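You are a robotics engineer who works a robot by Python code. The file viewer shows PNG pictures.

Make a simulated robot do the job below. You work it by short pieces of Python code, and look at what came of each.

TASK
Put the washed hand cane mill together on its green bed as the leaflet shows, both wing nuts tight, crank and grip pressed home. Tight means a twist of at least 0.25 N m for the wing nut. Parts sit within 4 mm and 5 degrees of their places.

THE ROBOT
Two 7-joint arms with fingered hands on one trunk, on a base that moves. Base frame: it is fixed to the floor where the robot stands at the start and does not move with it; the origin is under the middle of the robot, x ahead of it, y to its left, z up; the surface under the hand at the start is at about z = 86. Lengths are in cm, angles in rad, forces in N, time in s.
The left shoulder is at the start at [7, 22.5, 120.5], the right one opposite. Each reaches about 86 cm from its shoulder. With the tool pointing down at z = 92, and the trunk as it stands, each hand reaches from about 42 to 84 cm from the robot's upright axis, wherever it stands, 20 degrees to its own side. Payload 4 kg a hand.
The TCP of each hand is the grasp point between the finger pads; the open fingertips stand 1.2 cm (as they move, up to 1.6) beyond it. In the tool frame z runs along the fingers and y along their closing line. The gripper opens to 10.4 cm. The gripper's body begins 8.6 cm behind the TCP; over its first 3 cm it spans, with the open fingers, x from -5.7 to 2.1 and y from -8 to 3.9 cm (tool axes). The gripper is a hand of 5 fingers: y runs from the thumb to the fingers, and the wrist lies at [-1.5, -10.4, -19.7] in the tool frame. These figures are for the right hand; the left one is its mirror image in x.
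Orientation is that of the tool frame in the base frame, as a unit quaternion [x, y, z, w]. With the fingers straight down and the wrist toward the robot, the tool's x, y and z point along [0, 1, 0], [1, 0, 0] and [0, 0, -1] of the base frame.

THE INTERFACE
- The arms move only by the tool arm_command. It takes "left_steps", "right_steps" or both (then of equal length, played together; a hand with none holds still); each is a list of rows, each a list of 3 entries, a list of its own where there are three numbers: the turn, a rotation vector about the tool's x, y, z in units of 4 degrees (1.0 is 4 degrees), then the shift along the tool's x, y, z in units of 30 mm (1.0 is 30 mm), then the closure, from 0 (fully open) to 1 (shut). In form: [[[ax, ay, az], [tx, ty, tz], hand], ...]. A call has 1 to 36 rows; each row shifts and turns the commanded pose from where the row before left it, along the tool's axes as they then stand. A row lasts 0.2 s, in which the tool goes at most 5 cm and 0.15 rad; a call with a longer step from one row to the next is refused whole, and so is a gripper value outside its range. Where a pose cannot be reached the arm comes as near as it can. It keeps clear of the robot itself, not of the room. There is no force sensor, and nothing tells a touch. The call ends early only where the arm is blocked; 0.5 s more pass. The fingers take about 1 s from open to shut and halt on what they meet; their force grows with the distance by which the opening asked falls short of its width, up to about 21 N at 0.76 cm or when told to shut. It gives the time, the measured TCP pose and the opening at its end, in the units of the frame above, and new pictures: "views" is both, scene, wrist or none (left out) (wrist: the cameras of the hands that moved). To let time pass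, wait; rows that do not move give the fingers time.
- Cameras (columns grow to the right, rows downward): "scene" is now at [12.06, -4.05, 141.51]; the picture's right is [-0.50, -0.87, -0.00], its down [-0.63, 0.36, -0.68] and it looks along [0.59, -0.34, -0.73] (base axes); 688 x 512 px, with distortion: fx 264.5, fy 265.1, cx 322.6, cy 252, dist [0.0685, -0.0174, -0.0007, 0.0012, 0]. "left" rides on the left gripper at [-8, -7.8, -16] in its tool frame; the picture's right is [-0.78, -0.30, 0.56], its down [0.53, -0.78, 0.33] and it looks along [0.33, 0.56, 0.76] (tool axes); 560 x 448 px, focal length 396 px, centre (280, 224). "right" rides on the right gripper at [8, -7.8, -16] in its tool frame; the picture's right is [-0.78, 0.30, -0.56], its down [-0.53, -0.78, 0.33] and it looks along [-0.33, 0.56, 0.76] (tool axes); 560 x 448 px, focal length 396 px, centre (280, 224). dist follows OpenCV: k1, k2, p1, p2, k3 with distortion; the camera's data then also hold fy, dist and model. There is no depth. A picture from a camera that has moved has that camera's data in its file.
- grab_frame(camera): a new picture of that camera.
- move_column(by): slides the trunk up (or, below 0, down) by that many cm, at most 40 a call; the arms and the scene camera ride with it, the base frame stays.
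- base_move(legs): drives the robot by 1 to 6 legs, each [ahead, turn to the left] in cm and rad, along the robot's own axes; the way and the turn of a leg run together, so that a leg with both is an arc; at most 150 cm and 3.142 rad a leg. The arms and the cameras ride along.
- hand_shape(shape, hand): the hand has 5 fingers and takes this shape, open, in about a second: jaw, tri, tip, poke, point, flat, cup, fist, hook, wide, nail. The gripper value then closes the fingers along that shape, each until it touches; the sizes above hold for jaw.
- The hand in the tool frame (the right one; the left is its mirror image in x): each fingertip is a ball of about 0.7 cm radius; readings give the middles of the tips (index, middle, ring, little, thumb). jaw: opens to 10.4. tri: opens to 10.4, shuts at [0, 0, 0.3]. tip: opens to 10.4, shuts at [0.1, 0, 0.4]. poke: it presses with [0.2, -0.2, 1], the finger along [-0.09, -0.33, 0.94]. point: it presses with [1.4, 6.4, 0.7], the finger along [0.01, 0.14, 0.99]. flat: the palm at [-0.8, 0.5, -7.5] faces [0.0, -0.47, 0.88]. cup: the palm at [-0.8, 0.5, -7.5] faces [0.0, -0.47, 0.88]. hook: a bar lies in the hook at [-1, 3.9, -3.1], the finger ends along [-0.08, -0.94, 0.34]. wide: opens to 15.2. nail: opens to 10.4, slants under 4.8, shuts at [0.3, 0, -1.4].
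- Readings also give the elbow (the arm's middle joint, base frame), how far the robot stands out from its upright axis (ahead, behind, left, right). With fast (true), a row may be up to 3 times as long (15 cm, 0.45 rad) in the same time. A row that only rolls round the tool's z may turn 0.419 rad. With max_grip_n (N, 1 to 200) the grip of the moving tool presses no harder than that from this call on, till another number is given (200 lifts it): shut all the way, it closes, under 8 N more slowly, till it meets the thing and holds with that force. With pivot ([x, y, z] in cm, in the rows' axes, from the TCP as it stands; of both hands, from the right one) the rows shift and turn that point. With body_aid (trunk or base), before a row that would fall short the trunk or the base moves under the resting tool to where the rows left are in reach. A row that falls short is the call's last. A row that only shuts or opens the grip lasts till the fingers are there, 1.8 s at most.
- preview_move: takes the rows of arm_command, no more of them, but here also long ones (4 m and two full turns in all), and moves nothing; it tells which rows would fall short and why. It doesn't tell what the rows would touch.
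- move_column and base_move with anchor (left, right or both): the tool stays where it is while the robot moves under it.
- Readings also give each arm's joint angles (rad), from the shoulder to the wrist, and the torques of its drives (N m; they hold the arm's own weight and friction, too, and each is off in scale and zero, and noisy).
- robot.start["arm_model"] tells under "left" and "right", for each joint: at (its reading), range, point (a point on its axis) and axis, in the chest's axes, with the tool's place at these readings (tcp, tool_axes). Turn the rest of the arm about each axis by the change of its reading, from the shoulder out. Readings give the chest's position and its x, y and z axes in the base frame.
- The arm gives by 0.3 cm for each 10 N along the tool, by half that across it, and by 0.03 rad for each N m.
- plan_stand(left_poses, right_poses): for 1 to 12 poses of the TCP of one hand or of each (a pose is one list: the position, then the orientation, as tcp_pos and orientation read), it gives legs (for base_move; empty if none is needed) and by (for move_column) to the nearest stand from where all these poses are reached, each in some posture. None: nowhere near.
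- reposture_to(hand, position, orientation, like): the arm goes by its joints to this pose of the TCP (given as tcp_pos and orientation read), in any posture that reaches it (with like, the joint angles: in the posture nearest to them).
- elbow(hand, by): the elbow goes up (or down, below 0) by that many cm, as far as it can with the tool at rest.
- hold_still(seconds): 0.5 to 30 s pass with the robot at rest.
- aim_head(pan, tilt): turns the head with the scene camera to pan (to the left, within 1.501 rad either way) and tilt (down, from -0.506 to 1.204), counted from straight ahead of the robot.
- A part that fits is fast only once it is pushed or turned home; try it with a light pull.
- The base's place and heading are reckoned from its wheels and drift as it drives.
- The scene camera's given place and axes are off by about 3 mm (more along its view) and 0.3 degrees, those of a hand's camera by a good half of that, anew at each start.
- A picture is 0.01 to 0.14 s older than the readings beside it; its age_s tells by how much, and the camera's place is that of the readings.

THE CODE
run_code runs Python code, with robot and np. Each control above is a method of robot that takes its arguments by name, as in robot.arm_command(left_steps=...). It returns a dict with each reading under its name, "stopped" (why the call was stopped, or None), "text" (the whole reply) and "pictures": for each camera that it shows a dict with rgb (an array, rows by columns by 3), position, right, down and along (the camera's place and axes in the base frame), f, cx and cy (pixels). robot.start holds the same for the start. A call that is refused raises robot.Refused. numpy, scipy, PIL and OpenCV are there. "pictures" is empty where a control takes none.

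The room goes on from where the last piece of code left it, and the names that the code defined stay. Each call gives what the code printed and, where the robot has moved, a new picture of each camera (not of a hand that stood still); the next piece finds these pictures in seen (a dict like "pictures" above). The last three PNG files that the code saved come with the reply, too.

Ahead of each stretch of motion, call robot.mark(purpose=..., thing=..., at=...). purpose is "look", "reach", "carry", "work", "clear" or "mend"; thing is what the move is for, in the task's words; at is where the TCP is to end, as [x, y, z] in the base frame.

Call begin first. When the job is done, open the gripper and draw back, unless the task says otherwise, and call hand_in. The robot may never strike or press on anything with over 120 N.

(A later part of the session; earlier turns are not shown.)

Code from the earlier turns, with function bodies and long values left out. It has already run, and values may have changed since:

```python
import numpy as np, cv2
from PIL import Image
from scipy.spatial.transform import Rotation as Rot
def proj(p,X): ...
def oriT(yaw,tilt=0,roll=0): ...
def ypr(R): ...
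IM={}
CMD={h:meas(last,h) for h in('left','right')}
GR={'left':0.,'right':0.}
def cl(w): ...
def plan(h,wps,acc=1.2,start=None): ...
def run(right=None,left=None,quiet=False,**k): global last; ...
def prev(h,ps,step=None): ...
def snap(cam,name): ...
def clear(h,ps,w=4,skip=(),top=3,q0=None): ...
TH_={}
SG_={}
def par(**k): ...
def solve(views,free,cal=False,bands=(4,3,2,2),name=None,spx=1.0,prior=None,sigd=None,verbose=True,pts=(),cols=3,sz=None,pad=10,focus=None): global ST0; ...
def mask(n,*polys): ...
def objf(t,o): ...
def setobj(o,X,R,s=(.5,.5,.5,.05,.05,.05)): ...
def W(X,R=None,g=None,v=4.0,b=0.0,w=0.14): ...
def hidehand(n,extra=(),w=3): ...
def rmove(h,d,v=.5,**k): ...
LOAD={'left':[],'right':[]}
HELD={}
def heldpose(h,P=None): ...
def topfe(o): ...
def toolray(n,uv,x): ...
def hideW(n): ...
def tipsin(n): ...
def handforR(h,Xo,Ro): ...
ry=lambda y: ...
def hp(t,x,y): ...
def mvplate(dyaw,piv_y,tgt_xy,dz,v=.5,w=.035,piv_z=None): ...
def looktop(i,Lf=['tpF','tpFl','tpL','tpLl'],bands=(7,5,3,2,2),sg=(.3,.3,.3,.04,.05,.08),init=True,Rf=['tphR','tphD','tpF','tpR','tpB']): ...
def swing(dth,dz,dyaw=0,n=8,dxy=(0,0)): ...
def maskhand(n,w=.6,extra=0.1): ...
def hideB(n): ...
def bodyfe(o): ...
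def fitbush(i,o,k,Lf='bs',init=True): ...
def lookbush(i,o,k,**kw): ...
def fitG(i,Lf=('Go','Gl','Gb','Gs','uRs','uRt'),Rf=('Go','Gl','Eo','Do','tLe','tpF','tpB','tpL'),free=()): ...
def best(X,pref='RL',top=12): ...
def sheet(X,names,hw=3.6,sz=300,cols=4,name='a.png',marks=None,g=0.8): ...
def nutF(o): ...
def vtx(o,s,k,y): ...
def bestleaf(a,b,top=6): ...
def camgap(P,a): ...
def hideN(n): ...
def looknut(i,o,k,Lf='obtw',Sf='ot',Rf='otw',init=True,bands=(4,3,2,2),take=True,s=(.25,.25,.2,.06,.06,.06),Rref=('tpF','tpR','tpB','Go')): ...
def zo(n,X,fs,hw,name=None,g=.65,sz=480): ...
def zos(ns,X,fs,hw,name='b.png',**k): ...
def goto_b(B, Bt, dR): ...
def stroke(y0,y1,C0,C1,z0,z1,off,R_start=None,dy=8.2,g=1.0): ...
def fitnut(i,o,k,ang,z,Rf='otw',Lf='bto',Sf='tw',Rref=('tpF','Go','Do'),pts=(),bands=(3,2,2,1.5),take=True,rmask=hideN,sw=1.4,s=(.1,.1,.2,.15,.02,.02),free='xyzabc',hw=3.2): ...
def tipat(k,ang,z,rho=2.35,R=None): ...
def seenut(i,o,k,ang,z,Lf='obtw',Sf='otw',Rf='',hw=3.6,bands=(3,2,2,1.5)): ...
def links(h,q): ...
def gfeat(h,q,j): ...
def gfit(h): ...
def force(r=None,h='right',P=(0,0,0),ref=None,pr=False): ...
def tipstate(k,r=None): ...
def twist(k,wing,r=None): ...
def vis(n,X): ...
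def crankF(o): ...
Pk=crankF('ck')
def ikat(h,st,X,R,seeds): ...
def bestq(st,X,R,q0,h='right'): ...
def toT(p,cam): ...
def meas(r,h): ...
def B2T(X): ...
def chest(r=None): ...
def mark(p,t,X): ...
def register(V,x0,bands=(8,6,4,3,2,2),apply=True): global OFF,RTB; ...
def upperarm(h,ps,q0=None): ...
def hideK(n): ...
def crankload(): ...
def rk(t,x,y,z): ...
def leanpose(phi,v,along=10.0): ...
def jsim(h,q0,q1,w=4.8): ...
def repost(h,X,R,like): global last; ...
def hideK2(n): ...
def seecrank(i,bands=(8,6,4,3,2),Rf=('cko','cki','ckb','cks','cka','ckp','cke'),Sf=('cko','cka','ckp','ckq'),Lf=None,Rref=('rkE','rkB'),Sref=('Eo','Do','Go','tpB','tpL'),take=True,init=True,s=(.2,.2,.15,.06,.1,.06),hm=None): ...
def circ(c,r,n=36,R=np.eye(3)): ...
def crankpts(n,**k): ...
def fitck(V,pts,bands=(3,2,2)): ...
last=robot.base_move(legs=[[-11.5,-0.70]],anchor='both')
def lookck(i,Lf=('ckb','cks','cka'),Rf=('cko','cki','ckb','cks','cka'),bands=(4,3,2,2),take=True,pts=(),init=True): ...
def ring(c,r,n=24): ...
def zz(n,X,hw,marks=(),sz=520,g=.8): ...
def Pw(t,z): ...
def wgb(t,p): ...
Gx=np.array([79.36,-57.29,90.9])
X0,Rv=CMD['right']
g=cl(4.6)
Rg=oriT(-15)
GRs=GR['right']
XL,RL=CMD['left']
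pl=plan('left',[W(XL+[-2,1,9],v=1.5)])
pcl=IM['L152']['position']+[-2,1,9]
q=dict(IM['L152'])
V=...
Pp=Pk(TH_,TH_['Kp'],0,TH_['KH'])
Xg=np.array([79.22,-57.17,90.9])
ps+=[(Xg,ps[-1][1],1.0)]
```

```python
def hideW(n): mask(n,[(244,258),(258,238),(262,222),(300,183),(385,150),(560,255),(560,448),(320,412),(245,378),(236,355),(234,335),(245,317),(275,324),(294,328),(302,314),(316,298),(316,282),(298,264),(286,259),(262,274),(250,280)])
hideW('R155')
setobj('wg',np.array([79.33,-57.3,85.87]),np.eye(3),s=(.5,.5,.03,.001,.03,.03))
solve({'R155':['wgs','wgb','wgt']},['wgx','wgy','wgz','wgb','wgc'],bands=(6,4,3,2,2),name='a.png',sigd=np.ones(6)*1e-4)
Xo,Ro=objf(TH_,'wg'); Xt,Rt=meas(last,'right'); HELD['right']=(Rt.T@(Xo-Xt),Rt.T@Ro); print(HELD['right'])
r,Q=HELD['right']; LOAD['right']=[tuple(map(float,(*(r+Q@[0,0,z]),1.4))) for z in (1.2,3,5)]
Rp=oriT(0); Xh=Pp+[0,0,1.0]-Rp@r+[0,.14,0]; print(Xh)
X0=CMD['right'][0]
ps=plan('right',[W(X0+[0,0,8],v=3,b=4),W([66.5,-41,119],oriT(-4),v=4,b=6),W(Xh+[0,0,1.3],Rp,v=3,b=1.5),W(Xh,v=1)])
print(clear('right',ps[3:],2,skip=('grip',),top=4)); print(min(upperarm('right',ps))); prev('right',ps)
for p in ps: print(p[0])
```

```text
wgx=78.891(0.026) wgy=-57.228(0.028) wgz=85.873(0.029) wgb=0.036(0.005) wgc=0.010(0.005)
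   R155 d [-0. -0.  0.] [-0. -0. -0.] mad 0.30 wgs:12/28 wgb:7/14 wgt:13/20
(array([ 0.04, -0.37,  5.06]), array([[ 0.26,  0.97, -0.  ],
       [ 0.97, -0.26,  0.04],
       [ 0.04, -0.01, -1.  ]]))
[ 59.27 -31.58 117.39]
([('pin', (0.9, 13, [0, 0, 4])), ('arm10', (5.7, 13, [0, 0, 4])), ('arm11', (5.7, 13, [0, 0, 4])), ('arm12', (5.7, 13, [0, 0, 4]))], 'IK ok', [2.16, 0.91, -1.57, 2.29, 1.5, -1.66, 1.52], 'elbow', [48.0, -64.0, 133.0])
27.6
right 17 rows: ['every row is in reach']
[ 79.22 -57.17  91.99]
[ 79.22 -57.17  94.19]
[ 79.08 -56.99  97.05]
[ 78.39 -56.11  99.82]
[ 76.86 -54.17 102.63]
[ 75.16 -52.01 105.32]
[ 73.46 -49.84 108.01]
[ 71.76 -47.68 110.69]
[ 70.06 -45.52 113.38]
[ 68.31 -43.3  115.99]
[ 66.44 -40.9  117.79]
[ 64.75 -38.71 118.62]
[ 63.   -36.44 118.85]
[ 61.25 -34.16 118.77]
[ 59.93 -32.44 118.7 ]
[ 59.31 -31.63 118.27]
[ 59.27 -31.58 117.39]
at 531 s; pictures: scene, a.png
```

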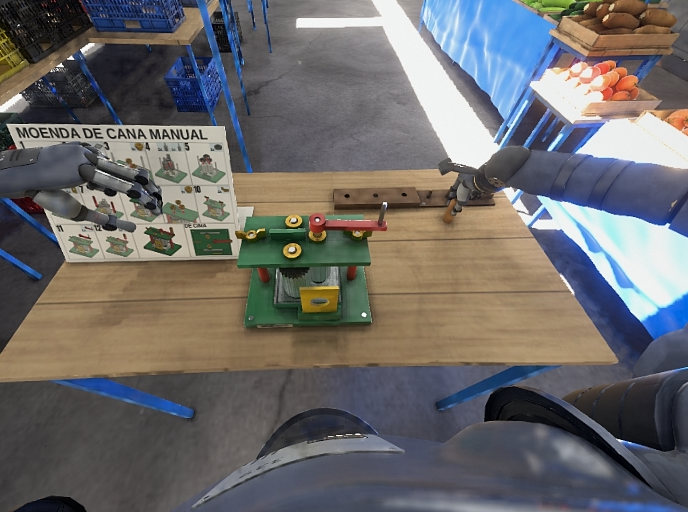

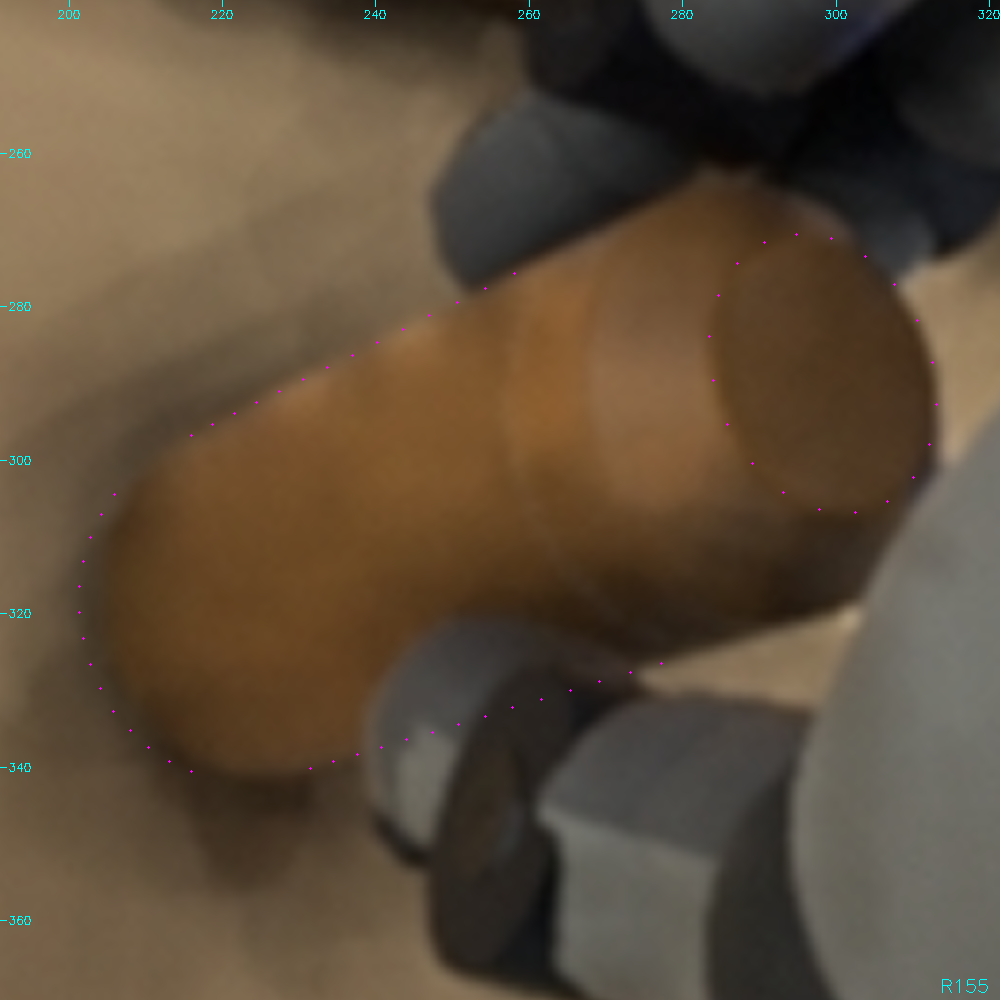

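```python
r=np.array([0,-.22,5.05]); HELD['right']=(r,meas(last,'right')[1].T)
Xh=Pp+[0,0,.9]-Rp@r+[0,.14,0]
ps=plan('right',[W(X0+[0,0,8],v=3,b=4),W([66.5,-41,119],oriT(-4),v=4,b=6),W(Xh+[0,0,1.3],Rp,v=3,b=1.5),W(Xh,v=1)])
mark('carry','grip',Xh)
run(right=ps); print(last['right_fingertips'],force())
def lookw(i,take=True,init=True,bands=(5,4,3,2,2),pin=True,Sf=('wgb','wgl'),Lf=('wgb','wgs'),Rf=('wgs','wgb','wgt')):
    L_,S_,R_='L%d'%i,'S%d'%i,'R%d'%i
    if take: snap('scene',S_); snap('right',R_); snap('left',L_); hideW(R_); hidehand(L_); maskhand(S_,1.7,-.1)
    if init:
        Xo,Ro=heldpose('right'); z=Ro[:,2]; par(wgx=(Xo[0],.3),wgy=(Xo[1],.3),wgz=(Xo[2],.2),wga=(0,.001),wgb=(float(np.arcsin(z[0])),.04),wgc=(float(-np.arcsin(z[1])),.04))
    pf=['ckp'] if pin else []
    V={R_:list(Rf)+['cko','cka','Eo','Do','tpF'],S_:list(Sf)+['cko','cka','cke','Eo','Do','n2o','tpF','tpL','sFL','sFR']+pf,L_:list(Lf)+['cko','ckb','cka','Eo','Do','n2t','tpF','tpFl','tpL','sBL']+pf}
    solve(V,['wg'+a for a in 'xyzbc'],bands=bands,name='a.png',focus=['wgs','wgb','wgl','ckp'],pad=10)
    Xo,Ro=objf(TH_,'wg'); Xt,Rt=meas(last,'right'); HELD['right']=(Rt.T@(Xo-Xt),Rt.T@Ro); print('axis',np.degrees(Ro[:2,2]),'held',HELD['right'][0],'bottom-tip',Xo-Pp,'bottom z',Xo[2])
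lookw(156)
zos(['R156','S156','L156'],Pp+[0,0,.5],['wgs','wgb','wgt','ckp','ckq'],4.0,name='b.png')
```

```text
right X [ 59.2  -31.76 117.19] ypr [-0.1  -0.16 -0.03] err [ 0.08 -0.22 -0.09] [-0.03  0.16 -0.1 ] w 1.42 q [ 2.19  0.91 -1.6   2.29  1.51 -1.65  1.52]
t 535.2 chest [ 14.53 -21.53 120.32] stopped None
[[0.8, 1.42, 0.52], [-1.04, 1.39, 0.29], [-2.47, -0.39, -6.61], [-3.78, -0.62, -7.12], [-0.12, -1.69, 0.33]] [ 0.43 -0.88  1.31]
wgx=58.859(0.026) wgy=-31.787(0.033) wgz=112.394(0.041) wgb=0.025(0.005) wgc=-0.050(0.005)
   R156 d [-0.03  0.09  0.01] [0.04 0.05 0.12] mad 0.37 wgs:4/28 wgb:13/14 wgt:17/20 cko:17/28 cka:24/28 Eo:0/40 Do:16/40 tpF:4/30
   S156 d [0.   0.01 0.02] [-0.01 -0.02  0.08] mad 0.17 wgb:9/14 wgl:16/20 cko:26/28 cka:26/28 cke:5/6 Eo:40/40 Do:40/40 n2o:23/24 tpF:30/30 tpL:18/20 sFL:20/20 sFR:20/20 ckp:16/16
   L156 d [ 0.09 -0.01  0.03] [ 0.02 -0.07 -0.05] mad 0.29 wgb:14/14 wgs:21/28 cko:23/28 ckb:11/12 cka:16/28 Eo:40/40 Do:40/40 n2t:26/26 tpF:29/30 tpFl:26/30 tpL:18/20 sBL:20/20 ckp:16/16
axis [1.44 2.85] held [-0.02 -0.33  4.8 ] bottom-tip [-0.04 -0.11  1.06] bottom z 112.39401647827322
at 535 s; pictures: scene, right, a.png, b.png
```

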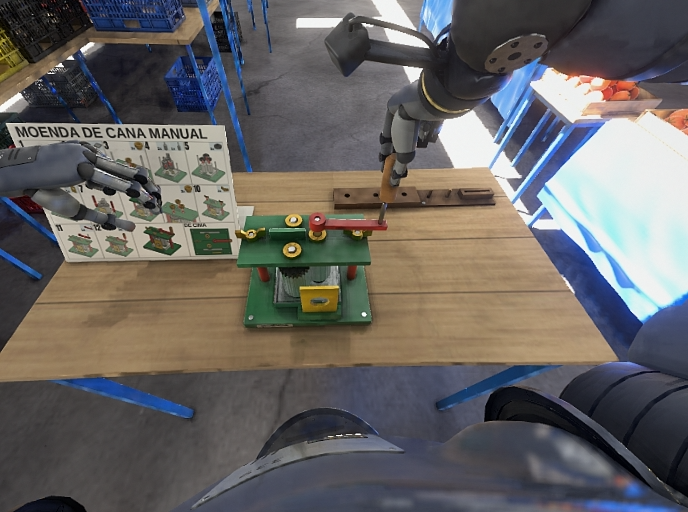

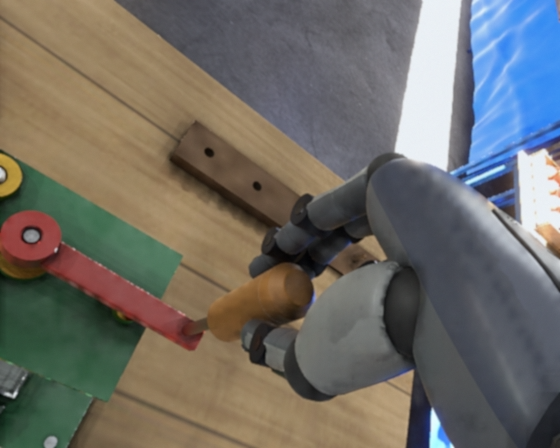

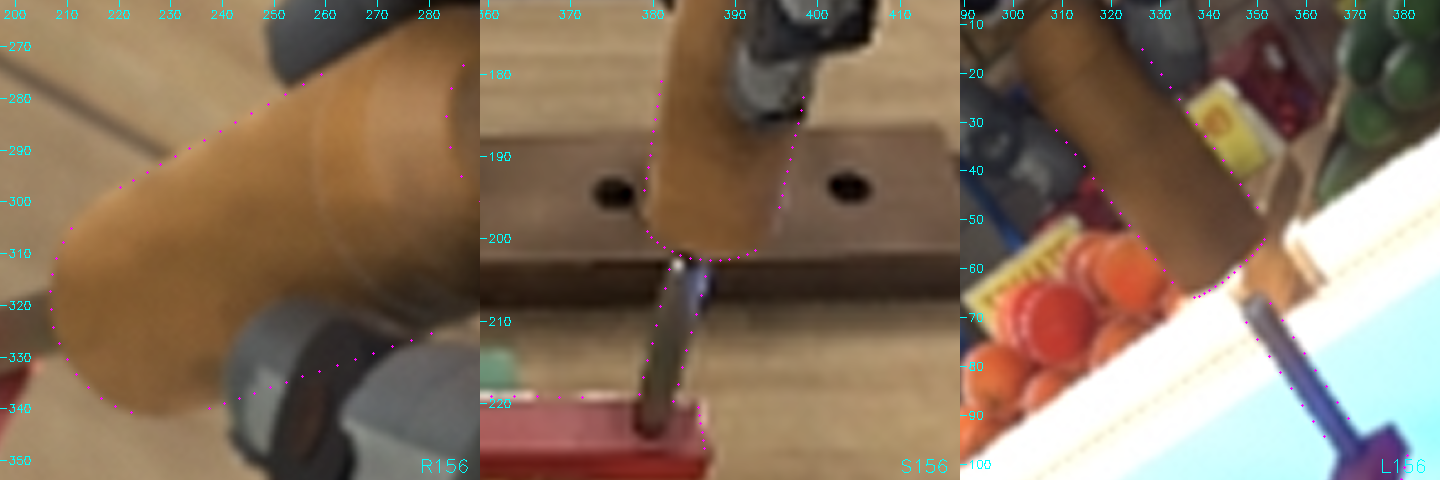

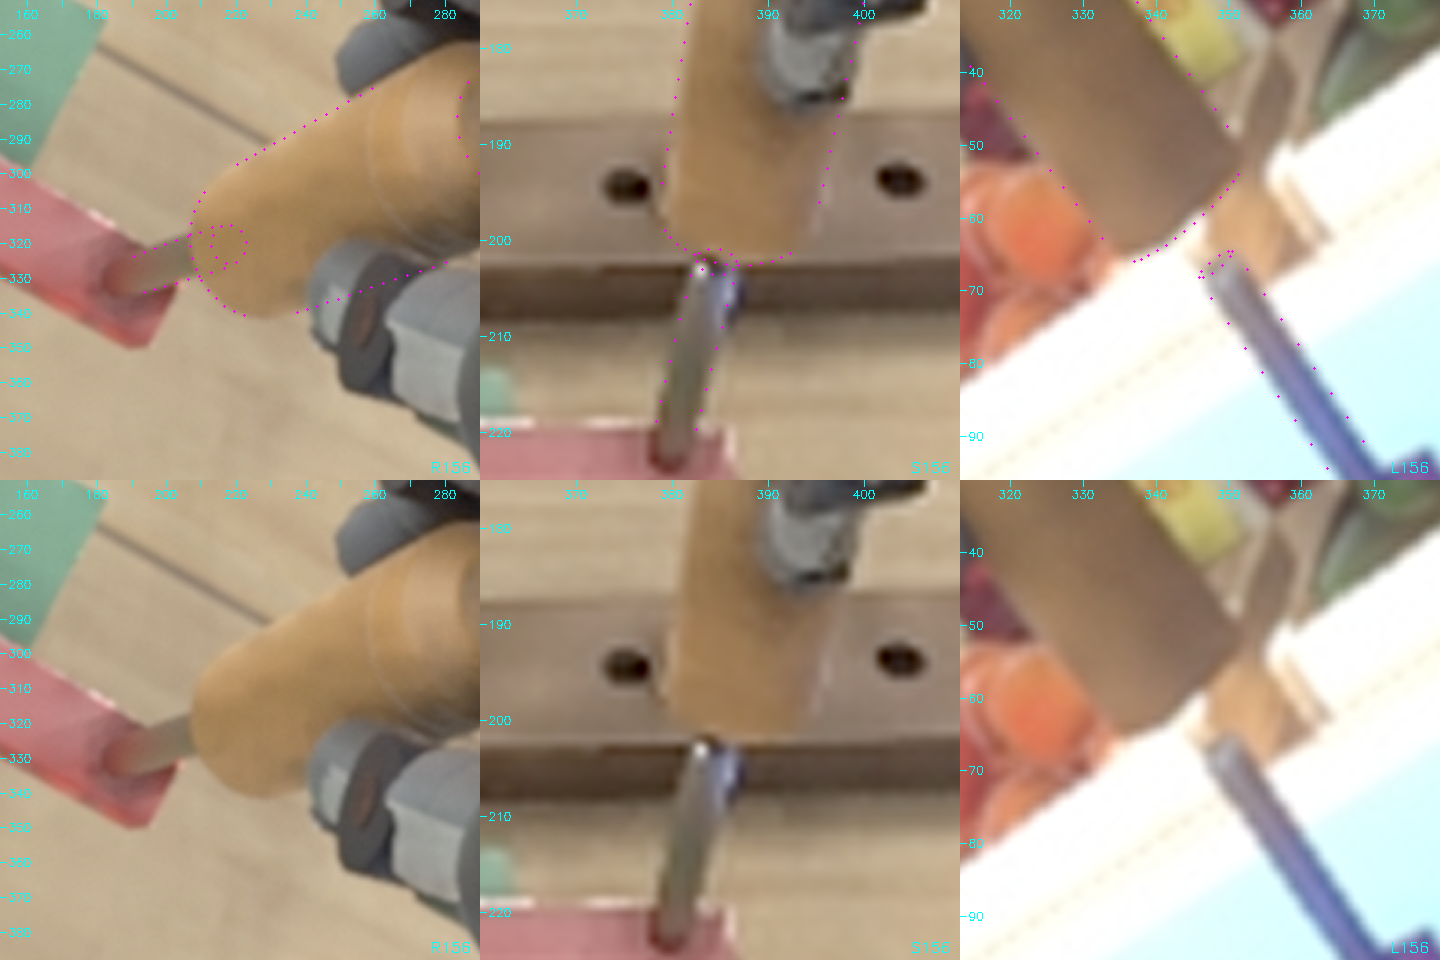

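```python
def upright(k=1.0):
    Xo,Ro=objf(TH_,'wg'); z=Ro[:,2]; return Xo,Rot.from_rotvec(k*np.cross(z,[0,0,1.])).as_matrix()
B,dR=upright(.9)
X,R=goto_b(B,Pp+[0,0,.35],dR); print(X,ypr(R))
ps=plan('right',[W(X,R,v=.5,w=.05),W(X+[0,0,-.75],v=.35)]); print(len(ps)); prev('right',ps)
mark('carry','grip',X+[0,0,-.75])
run(right=ps); print(last['right_fingertips'],force())
lookw(157)
zos(['R157','S157','L157'],Pp+[0,0,0],['wgs','wgb','wgt','ckp','ckq'],4.0,name='b.png')
```

```text
[ 59.05 -31.65 116.57] [-0.03  1.3   2.56]
4
right 4 rows: ['every row is in reach']
right X [ 59.01 -31.74 115.83] ypr [-0.07  1.1   2.56] err [-0.03 -0.09  0.01] [ 0.    0.19 -0.04] w 1.41 q [ 2.16  0.95 -1.61  2.35  1.46 -1.6   1.56]
t 536.5 chest [ 14.53 -21.52 120.33] stopped None
[[0.8, 1.42, 0.52], [-0.89, 1.43, 0.46], [-2.47, -0.39, -6.61], [-3.78, -0.62, -7.12], [-0.12, -1.69, 0.33]] [-0.03 -0.93  1.84]
wgx=58.841(0.028) wgy=-31.643(0.031) wgz=110.863(0.054) wgb=0.006(0.005) wgc=0.011(0.005)
   R157 d [-0.09 -0.03  0.07] [-0.09  0.06  0.06] mad 0.32 wgs:10/28 wgb:14/14 wgt:16/20 cko:23/28 cka:23/28 Eo:0/40 Do:19/40 tpF:4/30
   S157 d [0.01 0.01 0.01] [-0.02 -0.02  0.06] mad 0.18 wgb:8/14 wgl:8/20 cko:26/28 cka:25/28 cke:5/6 Eo:40/40 Do:39/40 n2o:23/24 tpF:30/30 tpL:18/20 sFL:20/20 sFR:20/20 ckp:13/16
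   L157 d [ 0.09  0.   -0.  ] [ 0.01 -0.05  0.  ] mad 0.33 wgb:2/14 wgs:23/28 cko:26/28 ckb:12/12 cka:15/28 Eo:40/40 Do:39/40 n2t:26/26 tpF:29/30 tpFl:27/30 tpL:17/20 sBL:20/20 ckp:14/16
axis [ 0.34 -0.61] held [-0.13 -0.27  4.96] bottom-tip [-0.06  0.04 -0.47] bottom z 110.86336235204682
at 536 s; pictures: scene, right, a.png, b.png
```

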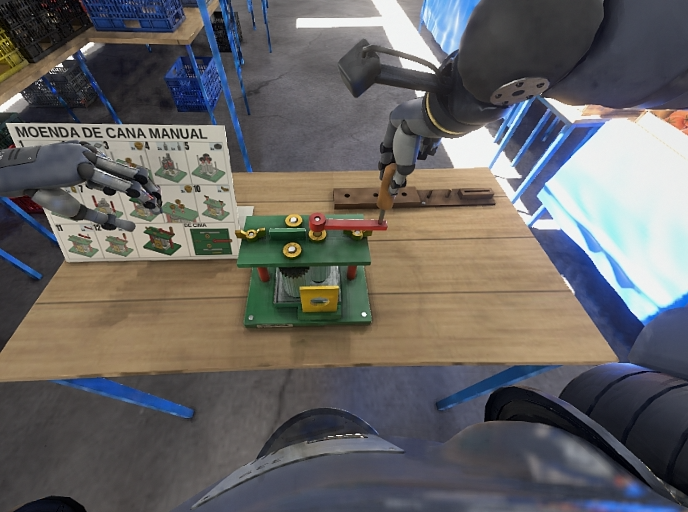

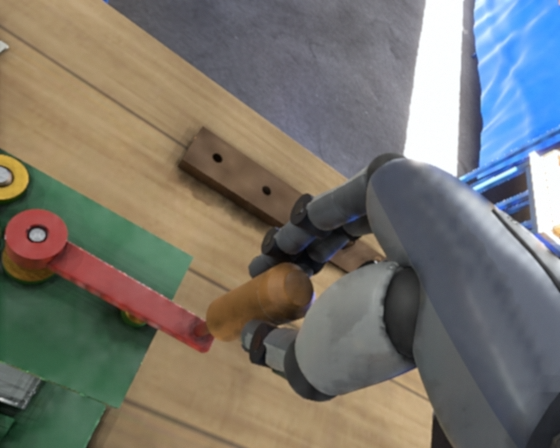

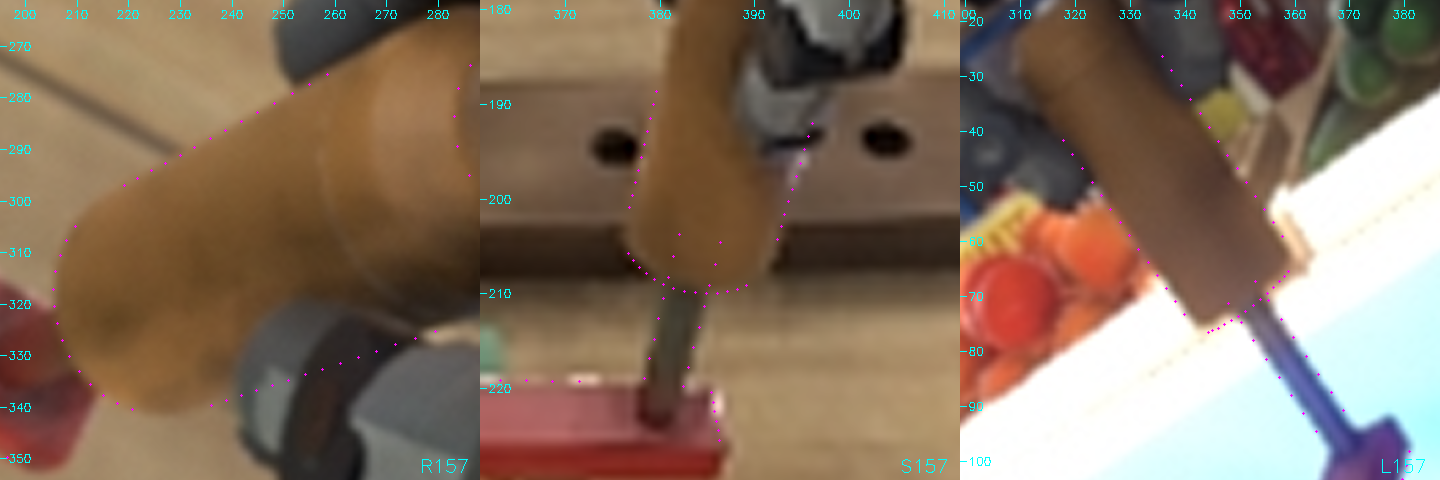

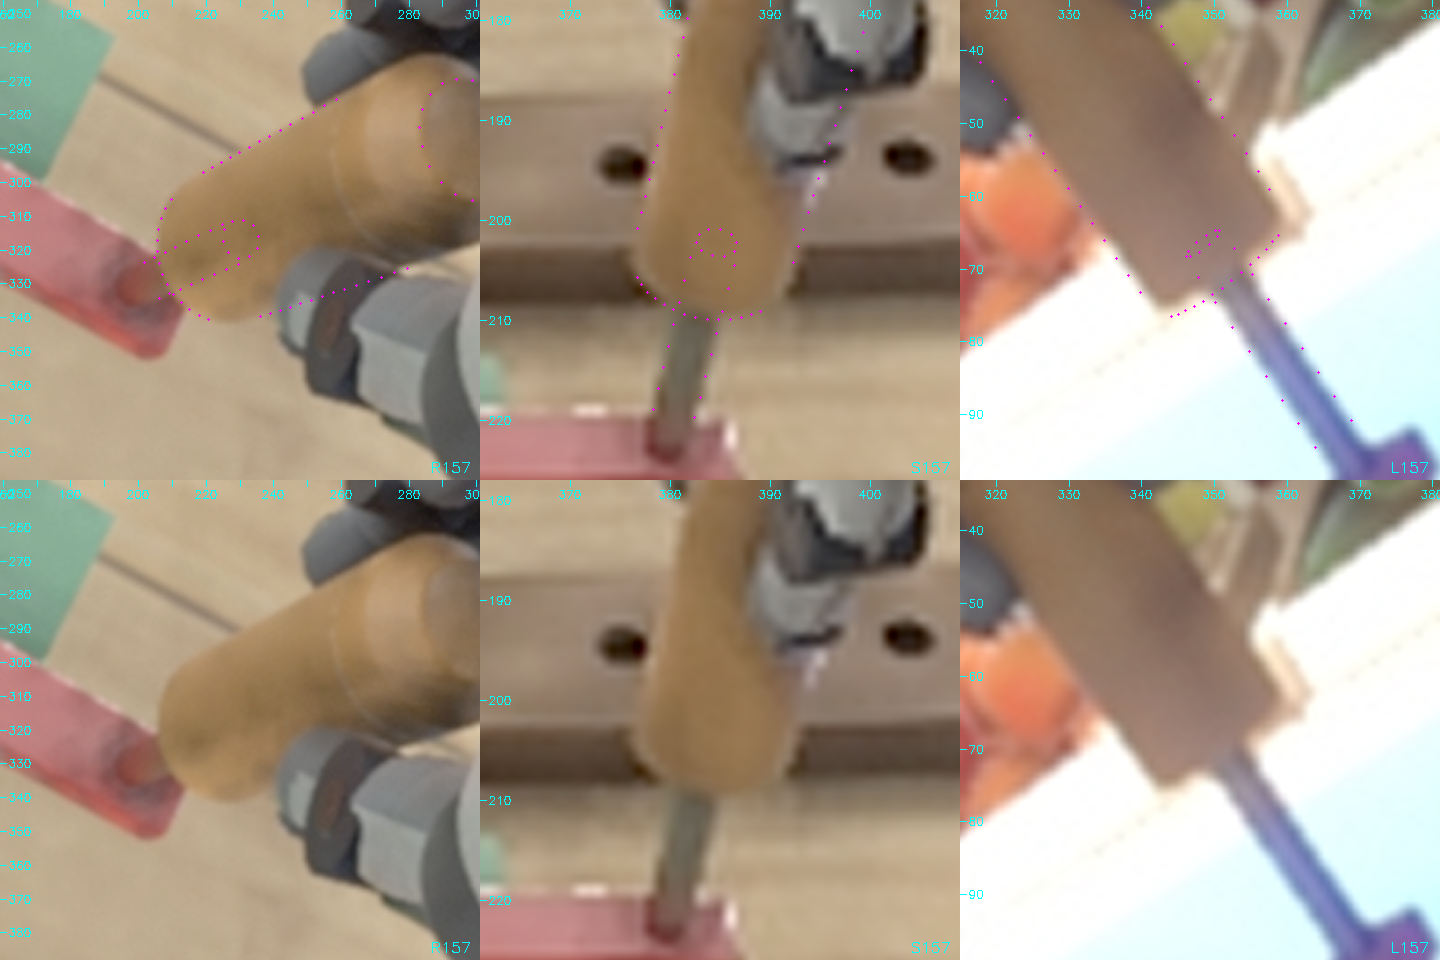

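```python
X0=CMD['right'][0]; mark('work','grip',X0+[0,0,-3.4])
prev('right',plan('right',[W(X0+[0,0,-5.5],v=1)]))
rmove('right',[0.04,-.01,-1.2],v=.6); F=force(); print(F)
if F[2]<9:
    rmove('right',[0.0,0,-2.2],v=.6); F=force(); print(F)
lookw(158,pin=False)
zos(['R158','S158','L158'],Pp+[0,0,-2.5],['wgs','wgb','wgt','cka'],4.5,name='b.png')
```

```text
right 6 rows: ['every row is in reach']
right X [ 59.14 -31.82 114.57] ypr [-0.07  1.1   2.56] err [ 0.05 -0.16 -0.05] [ 0.    0.19 -0.04] w 1.41 q [ 2.13  0.96 -1.62  2.37  1.42 -1.59  1.58]
t 537.5 chest [ 14.53 -21.52 120.33] stopped None
[ 0.3  -0.7   1.25]
right X [ 59.11 -31.81 112.34] ypr [-0.07  1.1   2.56] err [ 0.03 -0.16 -0.08] [ 0.    0.19 -0.04] w 1.41 q [ 2.09  0.97 -1.65  2.4   1.36 -1.57  1.61]
t 538.7 chest [ 14.54 -21.51 120.33] stopped None
[-0.3  -0.66  1.97]
wgx=58.837(0.026) wgy=-31.589(0.031) wgz=107.575(0.044) wgb=0.004(0.005) wgc=0.008(0.005)
   R158 d [-0.11  0.04 -0.04] [-0.    0.09 -0.01] mad 0.31 wgs:10/28 wgb:13/14 wgt:16/20 cko:23/28 cka:25/28 Eo:0/40 Do:18/40 tpF:4/30
   S158 d [0.   0.02 0.05] [-0.02  0.    0.05] mad 0.16 wgb:10/14 wgl:15/20 cko:26/28 cka:25/28 cke:4/6 Eo:40/40 Do:40/40 n2o:23/24 tpF:30/30 tpL:18/20 sFL:20/20 sFR:20/20
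   L158 d [ 0.09 -0.02  0.01] [ 0.02 -0.06 -0.05] mad 0.34 wgb:13/14 wgs:18/28 cko:24/28 ckb:12/12 cka:16/28 Eo:40/40 Do:37/40 n2t:26/26 tpF:28/30 tpFl:27/30 tpL:17/20 sBL:20/20
axis [ 0.21 -0.48] held [ 0.01 -0.37  4.76] bottom-tip [-0.06  0.09 -3.75] bottom z 107.57546081146575
at 539 s; pictures: scene, right, a.png, b.png
```

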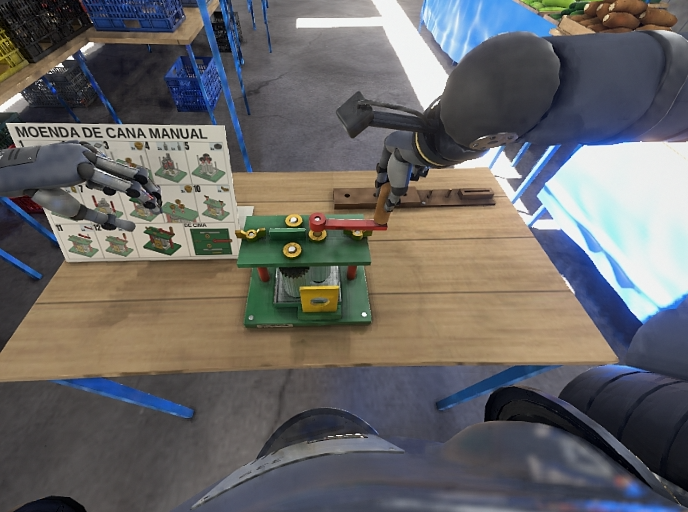

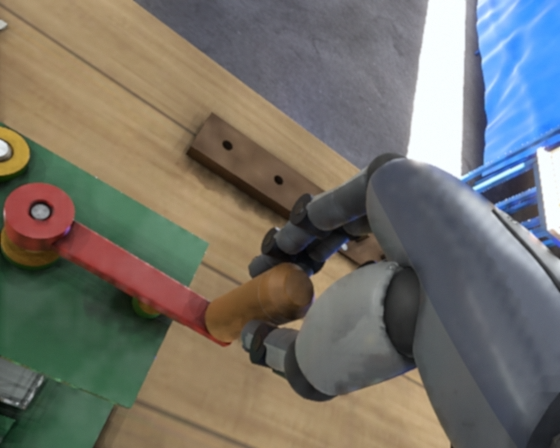

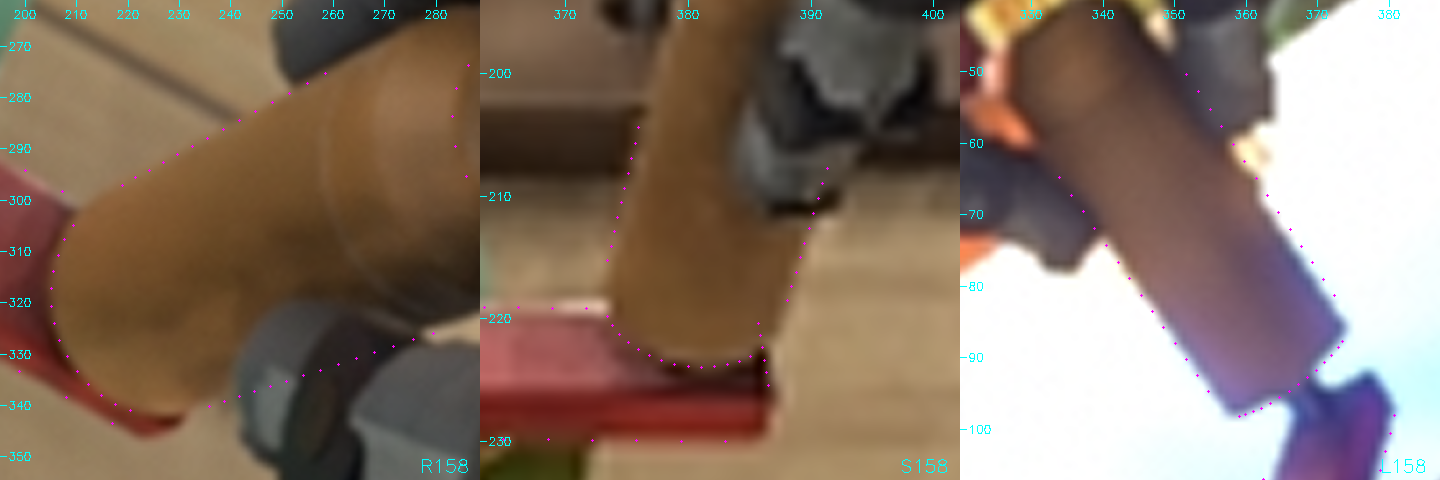

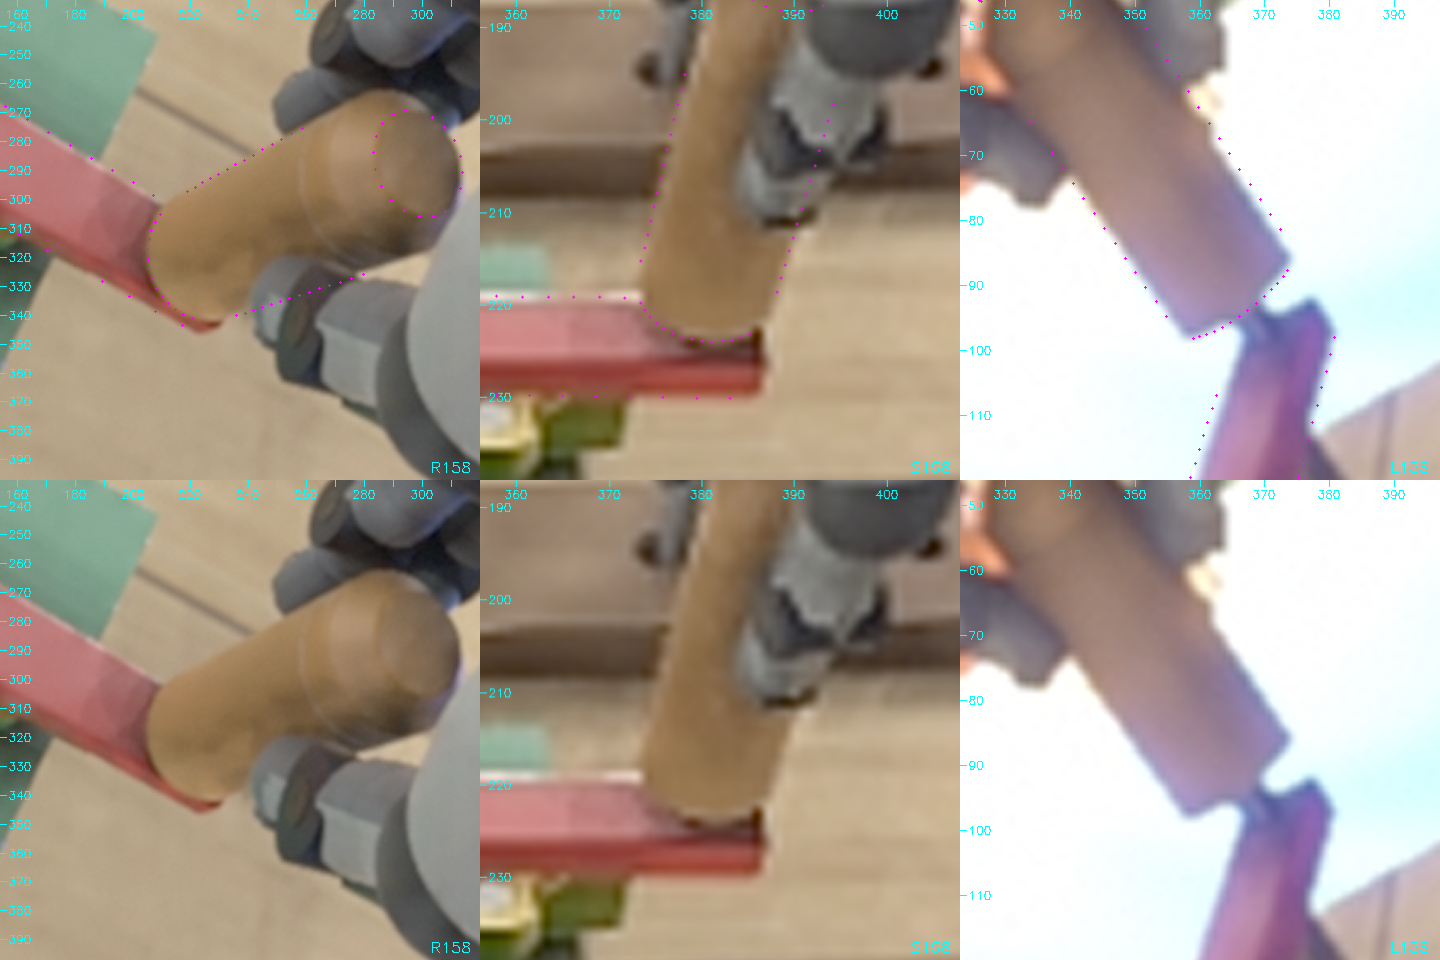

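```python
X0=CMD['right'][0]; mark('work','grip',X0+[0,0,-1.7])
for k,d in enumerate((.85,.45,.4)):
    rmove('right',[0,0,-d],v=.3); F=force(); print(F); snap('left','L159%d'%k)
    if F[2]>13: break
lookw(159,pin=False)
zos(['R159','S159','L159'],Pp+[0,0,-3.5],['wgs','wgb','wgt','cka'],4.5,name='b.png')
T=[zz('L159%d'%j,Pp+[0,0,-4.8],2.5,(),sz=480) for j in range(k+1)]; Image.fromarray(np.hstack(T)).save('c.png')
```

```text
right X [ 59.03 -31.85 111.52] ypr [-0.07  1.1   2.56] err [-0.06 -0.19 -0.05] [ 0.    0.19 -0.04] w 1.42 q [ 2.07  0.97 -1.66  2.42  1.33 -1.56  1.62]
t 539.6 chest [ 14.54 -21.51 120.33] stopped None
[-0.52 -0.72  2.29]
right X [ 59.04 -31.76 111.28] ypr [-0.23  1.36  2.54] err [-0.05 -0.1   0.16] [-0.03 -0.06 -0.2 ] w 1.43 q [ 2.06  0.97 -1.67  2.42  1.32 -1.56  1.63]
t 540.4 chest [ 14.5  -21.54 120.33] stopped None
[-0.55 -2.78  6.61]
right X [ 59.06 -31.92 111.14] ypr [-0.39  1.57  2.67] err [-0.03 -0.26  0.42] [ 0.1  -0.27 -0.36] w 1.44 q [ 2.06  0.97 -1.67  2.42  1.31 -1.56  1.63]
t 541.1 chest [ 14.43 -21.65 120.42] stopped None
[-0.01 -2.8  10.97]
wgx=58.898(0.029) wgy=-31.738(0.033) wgz=106.390(0.051) wgb=-0.005(0.005) wgc=0.001(0.005)
   R159 d [-0.08  0.03 -0.04] [-0.02  0.09  0.06] mad 0.30 wgs:10/28 wgb:13/14 wgt:11/20 cko:4/28 cka:21/28 Eo:0/40 Do:17/40 tpF:8/30
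   S159 d [-0.02  0.01  0.06] [-0.01  0.    0.1 ] mad 0.19 wgb:7/14 wgl:14/20 cko:23/28 cka:25/28 cke:0/6 Eo:40/40 Do:40/40 n2o:24/24 tpF:30/30 tpL:17/20 sFL:20/20 sFR:20/20
   L159 d [-0.03 -0.07  0.11] [-0.03  0.11 -0.02] mad 0.36 wgb:9/14 wgs:22/28 cko:22/28 ckb:12/12 cka:16/28 Eo:40/40 Do:33/40 n2t:26/26 tpF:30/30 tpFl:27/30 tpL:16/20 sBL:20/20
axis [-0.27 -0.03] held [-0.04 -0.3   4.75] bottom-tip [-0.   -0.06 -4.94] bottom z 106.3899685533373
at 541 s; pictures: scene, right, a.png, b.png, c.png
```

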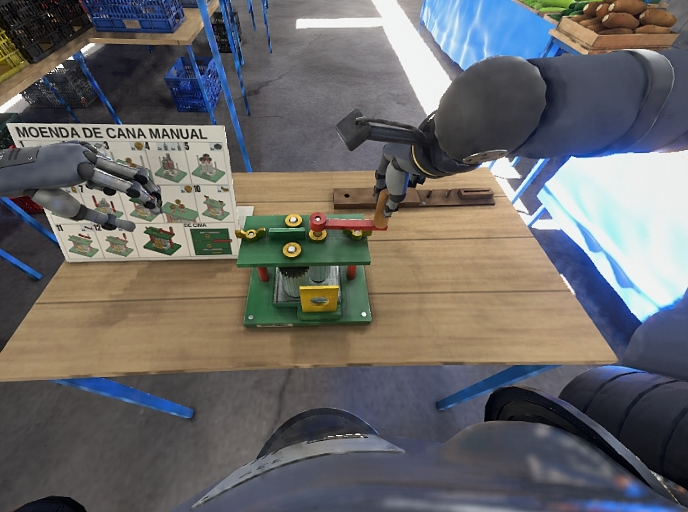

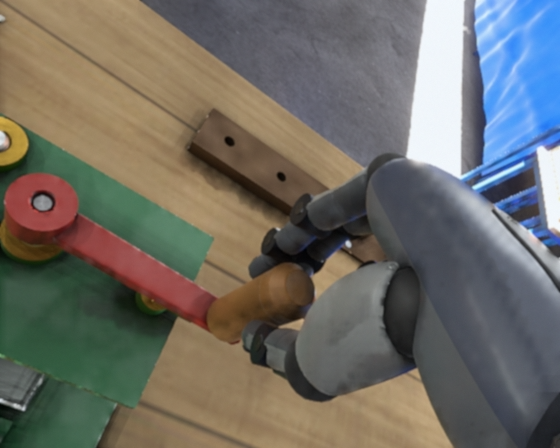

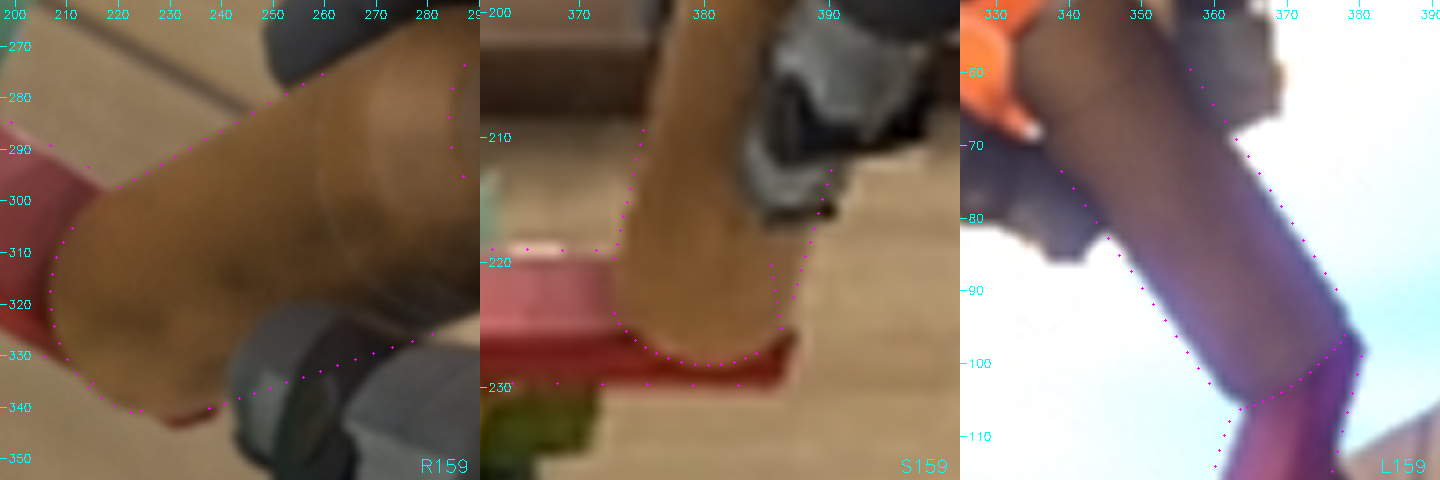

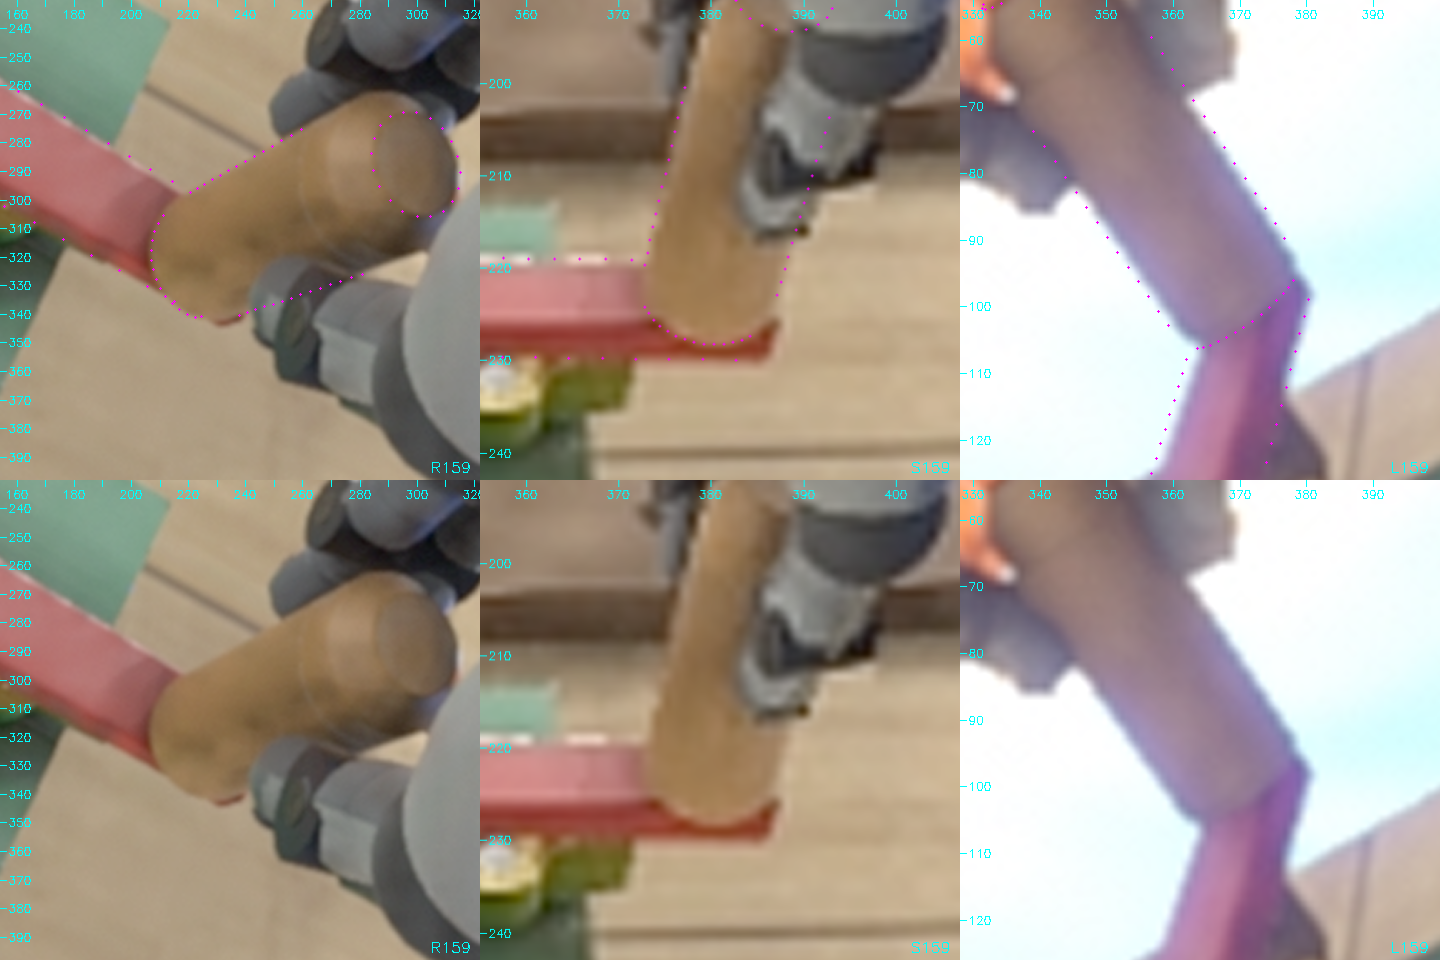

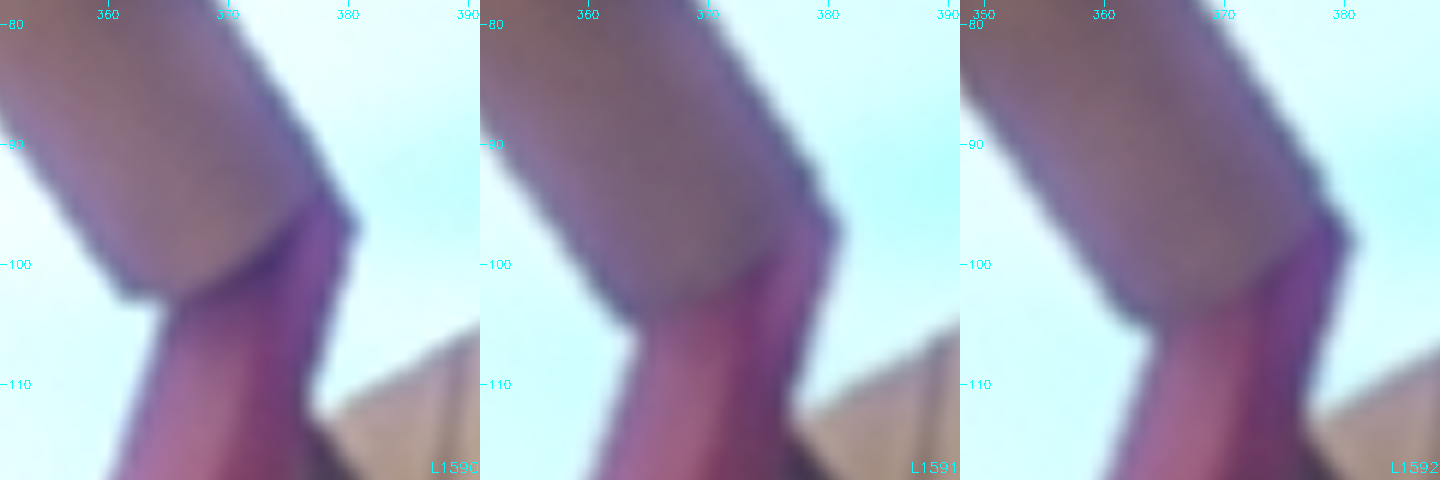

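```python
X0=CMD['right'][0]; mark('work','grip',X0+[0,0,.95])
rmove('right',[0,0,.95],v=.35); print(force())
lookw(160,pin=False)
T=[zz(n,Pp+[0,0,-4.8],2.5,(),sz=480) for n in ['L159','L160','S160']]; Image.fromarray(np.hstack(T)).save('c.png')
```

```text
right X [ 59.06 -31.83 111.47] ypr [0.03 0.95 2.53] err [-0.02 -0.17 -0.2 ] [-0.04  0.35  0.06] w 1.52 q [ 2.08  0.97 -1.68  2.41  1.33 -1.55  1.62]
t 541.9 chest [ 14.69 -21.51 120.46] stopped None
[ 0.69  1.85 -4.64]
wgx=58.841(0.027) wgy=-31.579(0.031) wgz=106.586(0.047) wgb=-0.005(0.005) wgc=-0.012(0.005)
   R160 d [-0.04 -0.01 -0.02] [-0.09  0.04  0.01] mad 0.34 wgs:8/28 wgb:13/14 wgt:12/20 cko:23/28 cka:21/28 Eo:0/40 Do:19/40 tpF:2/30
   S160 d [-0.    0.02  0.07] [-0.01  0.    0.05] mad 0.18 wgb:7/14 wgl:16/20 cko:28/28 cka:26/28 cke:3/6 Eo:40/40 Do:39/40 n2o:23/24 tpF:30/30 tpL:18/20 sFL:20/20 sFR:20/20
   L160 d [0.01 0.06 0.  ] [0.08 0.04 0.01] mad 0.34 wgb:12/14 wgs:21/28 cko:25/28 ckb:12/12 cka:20/28 Eo:40/40 Do:38/40 n2t:26/26 tpF:27/30 tpFl:27/30 tpL:18/20 sBL:20/20
axis [-0.29  0.69] held [ 0.03 -0.3   4.89] bottom-tip [-0.06  0.1  -4.74] bottom z 106.5863796842792
at 542 s; pictures: scene, a.png, c.png
```

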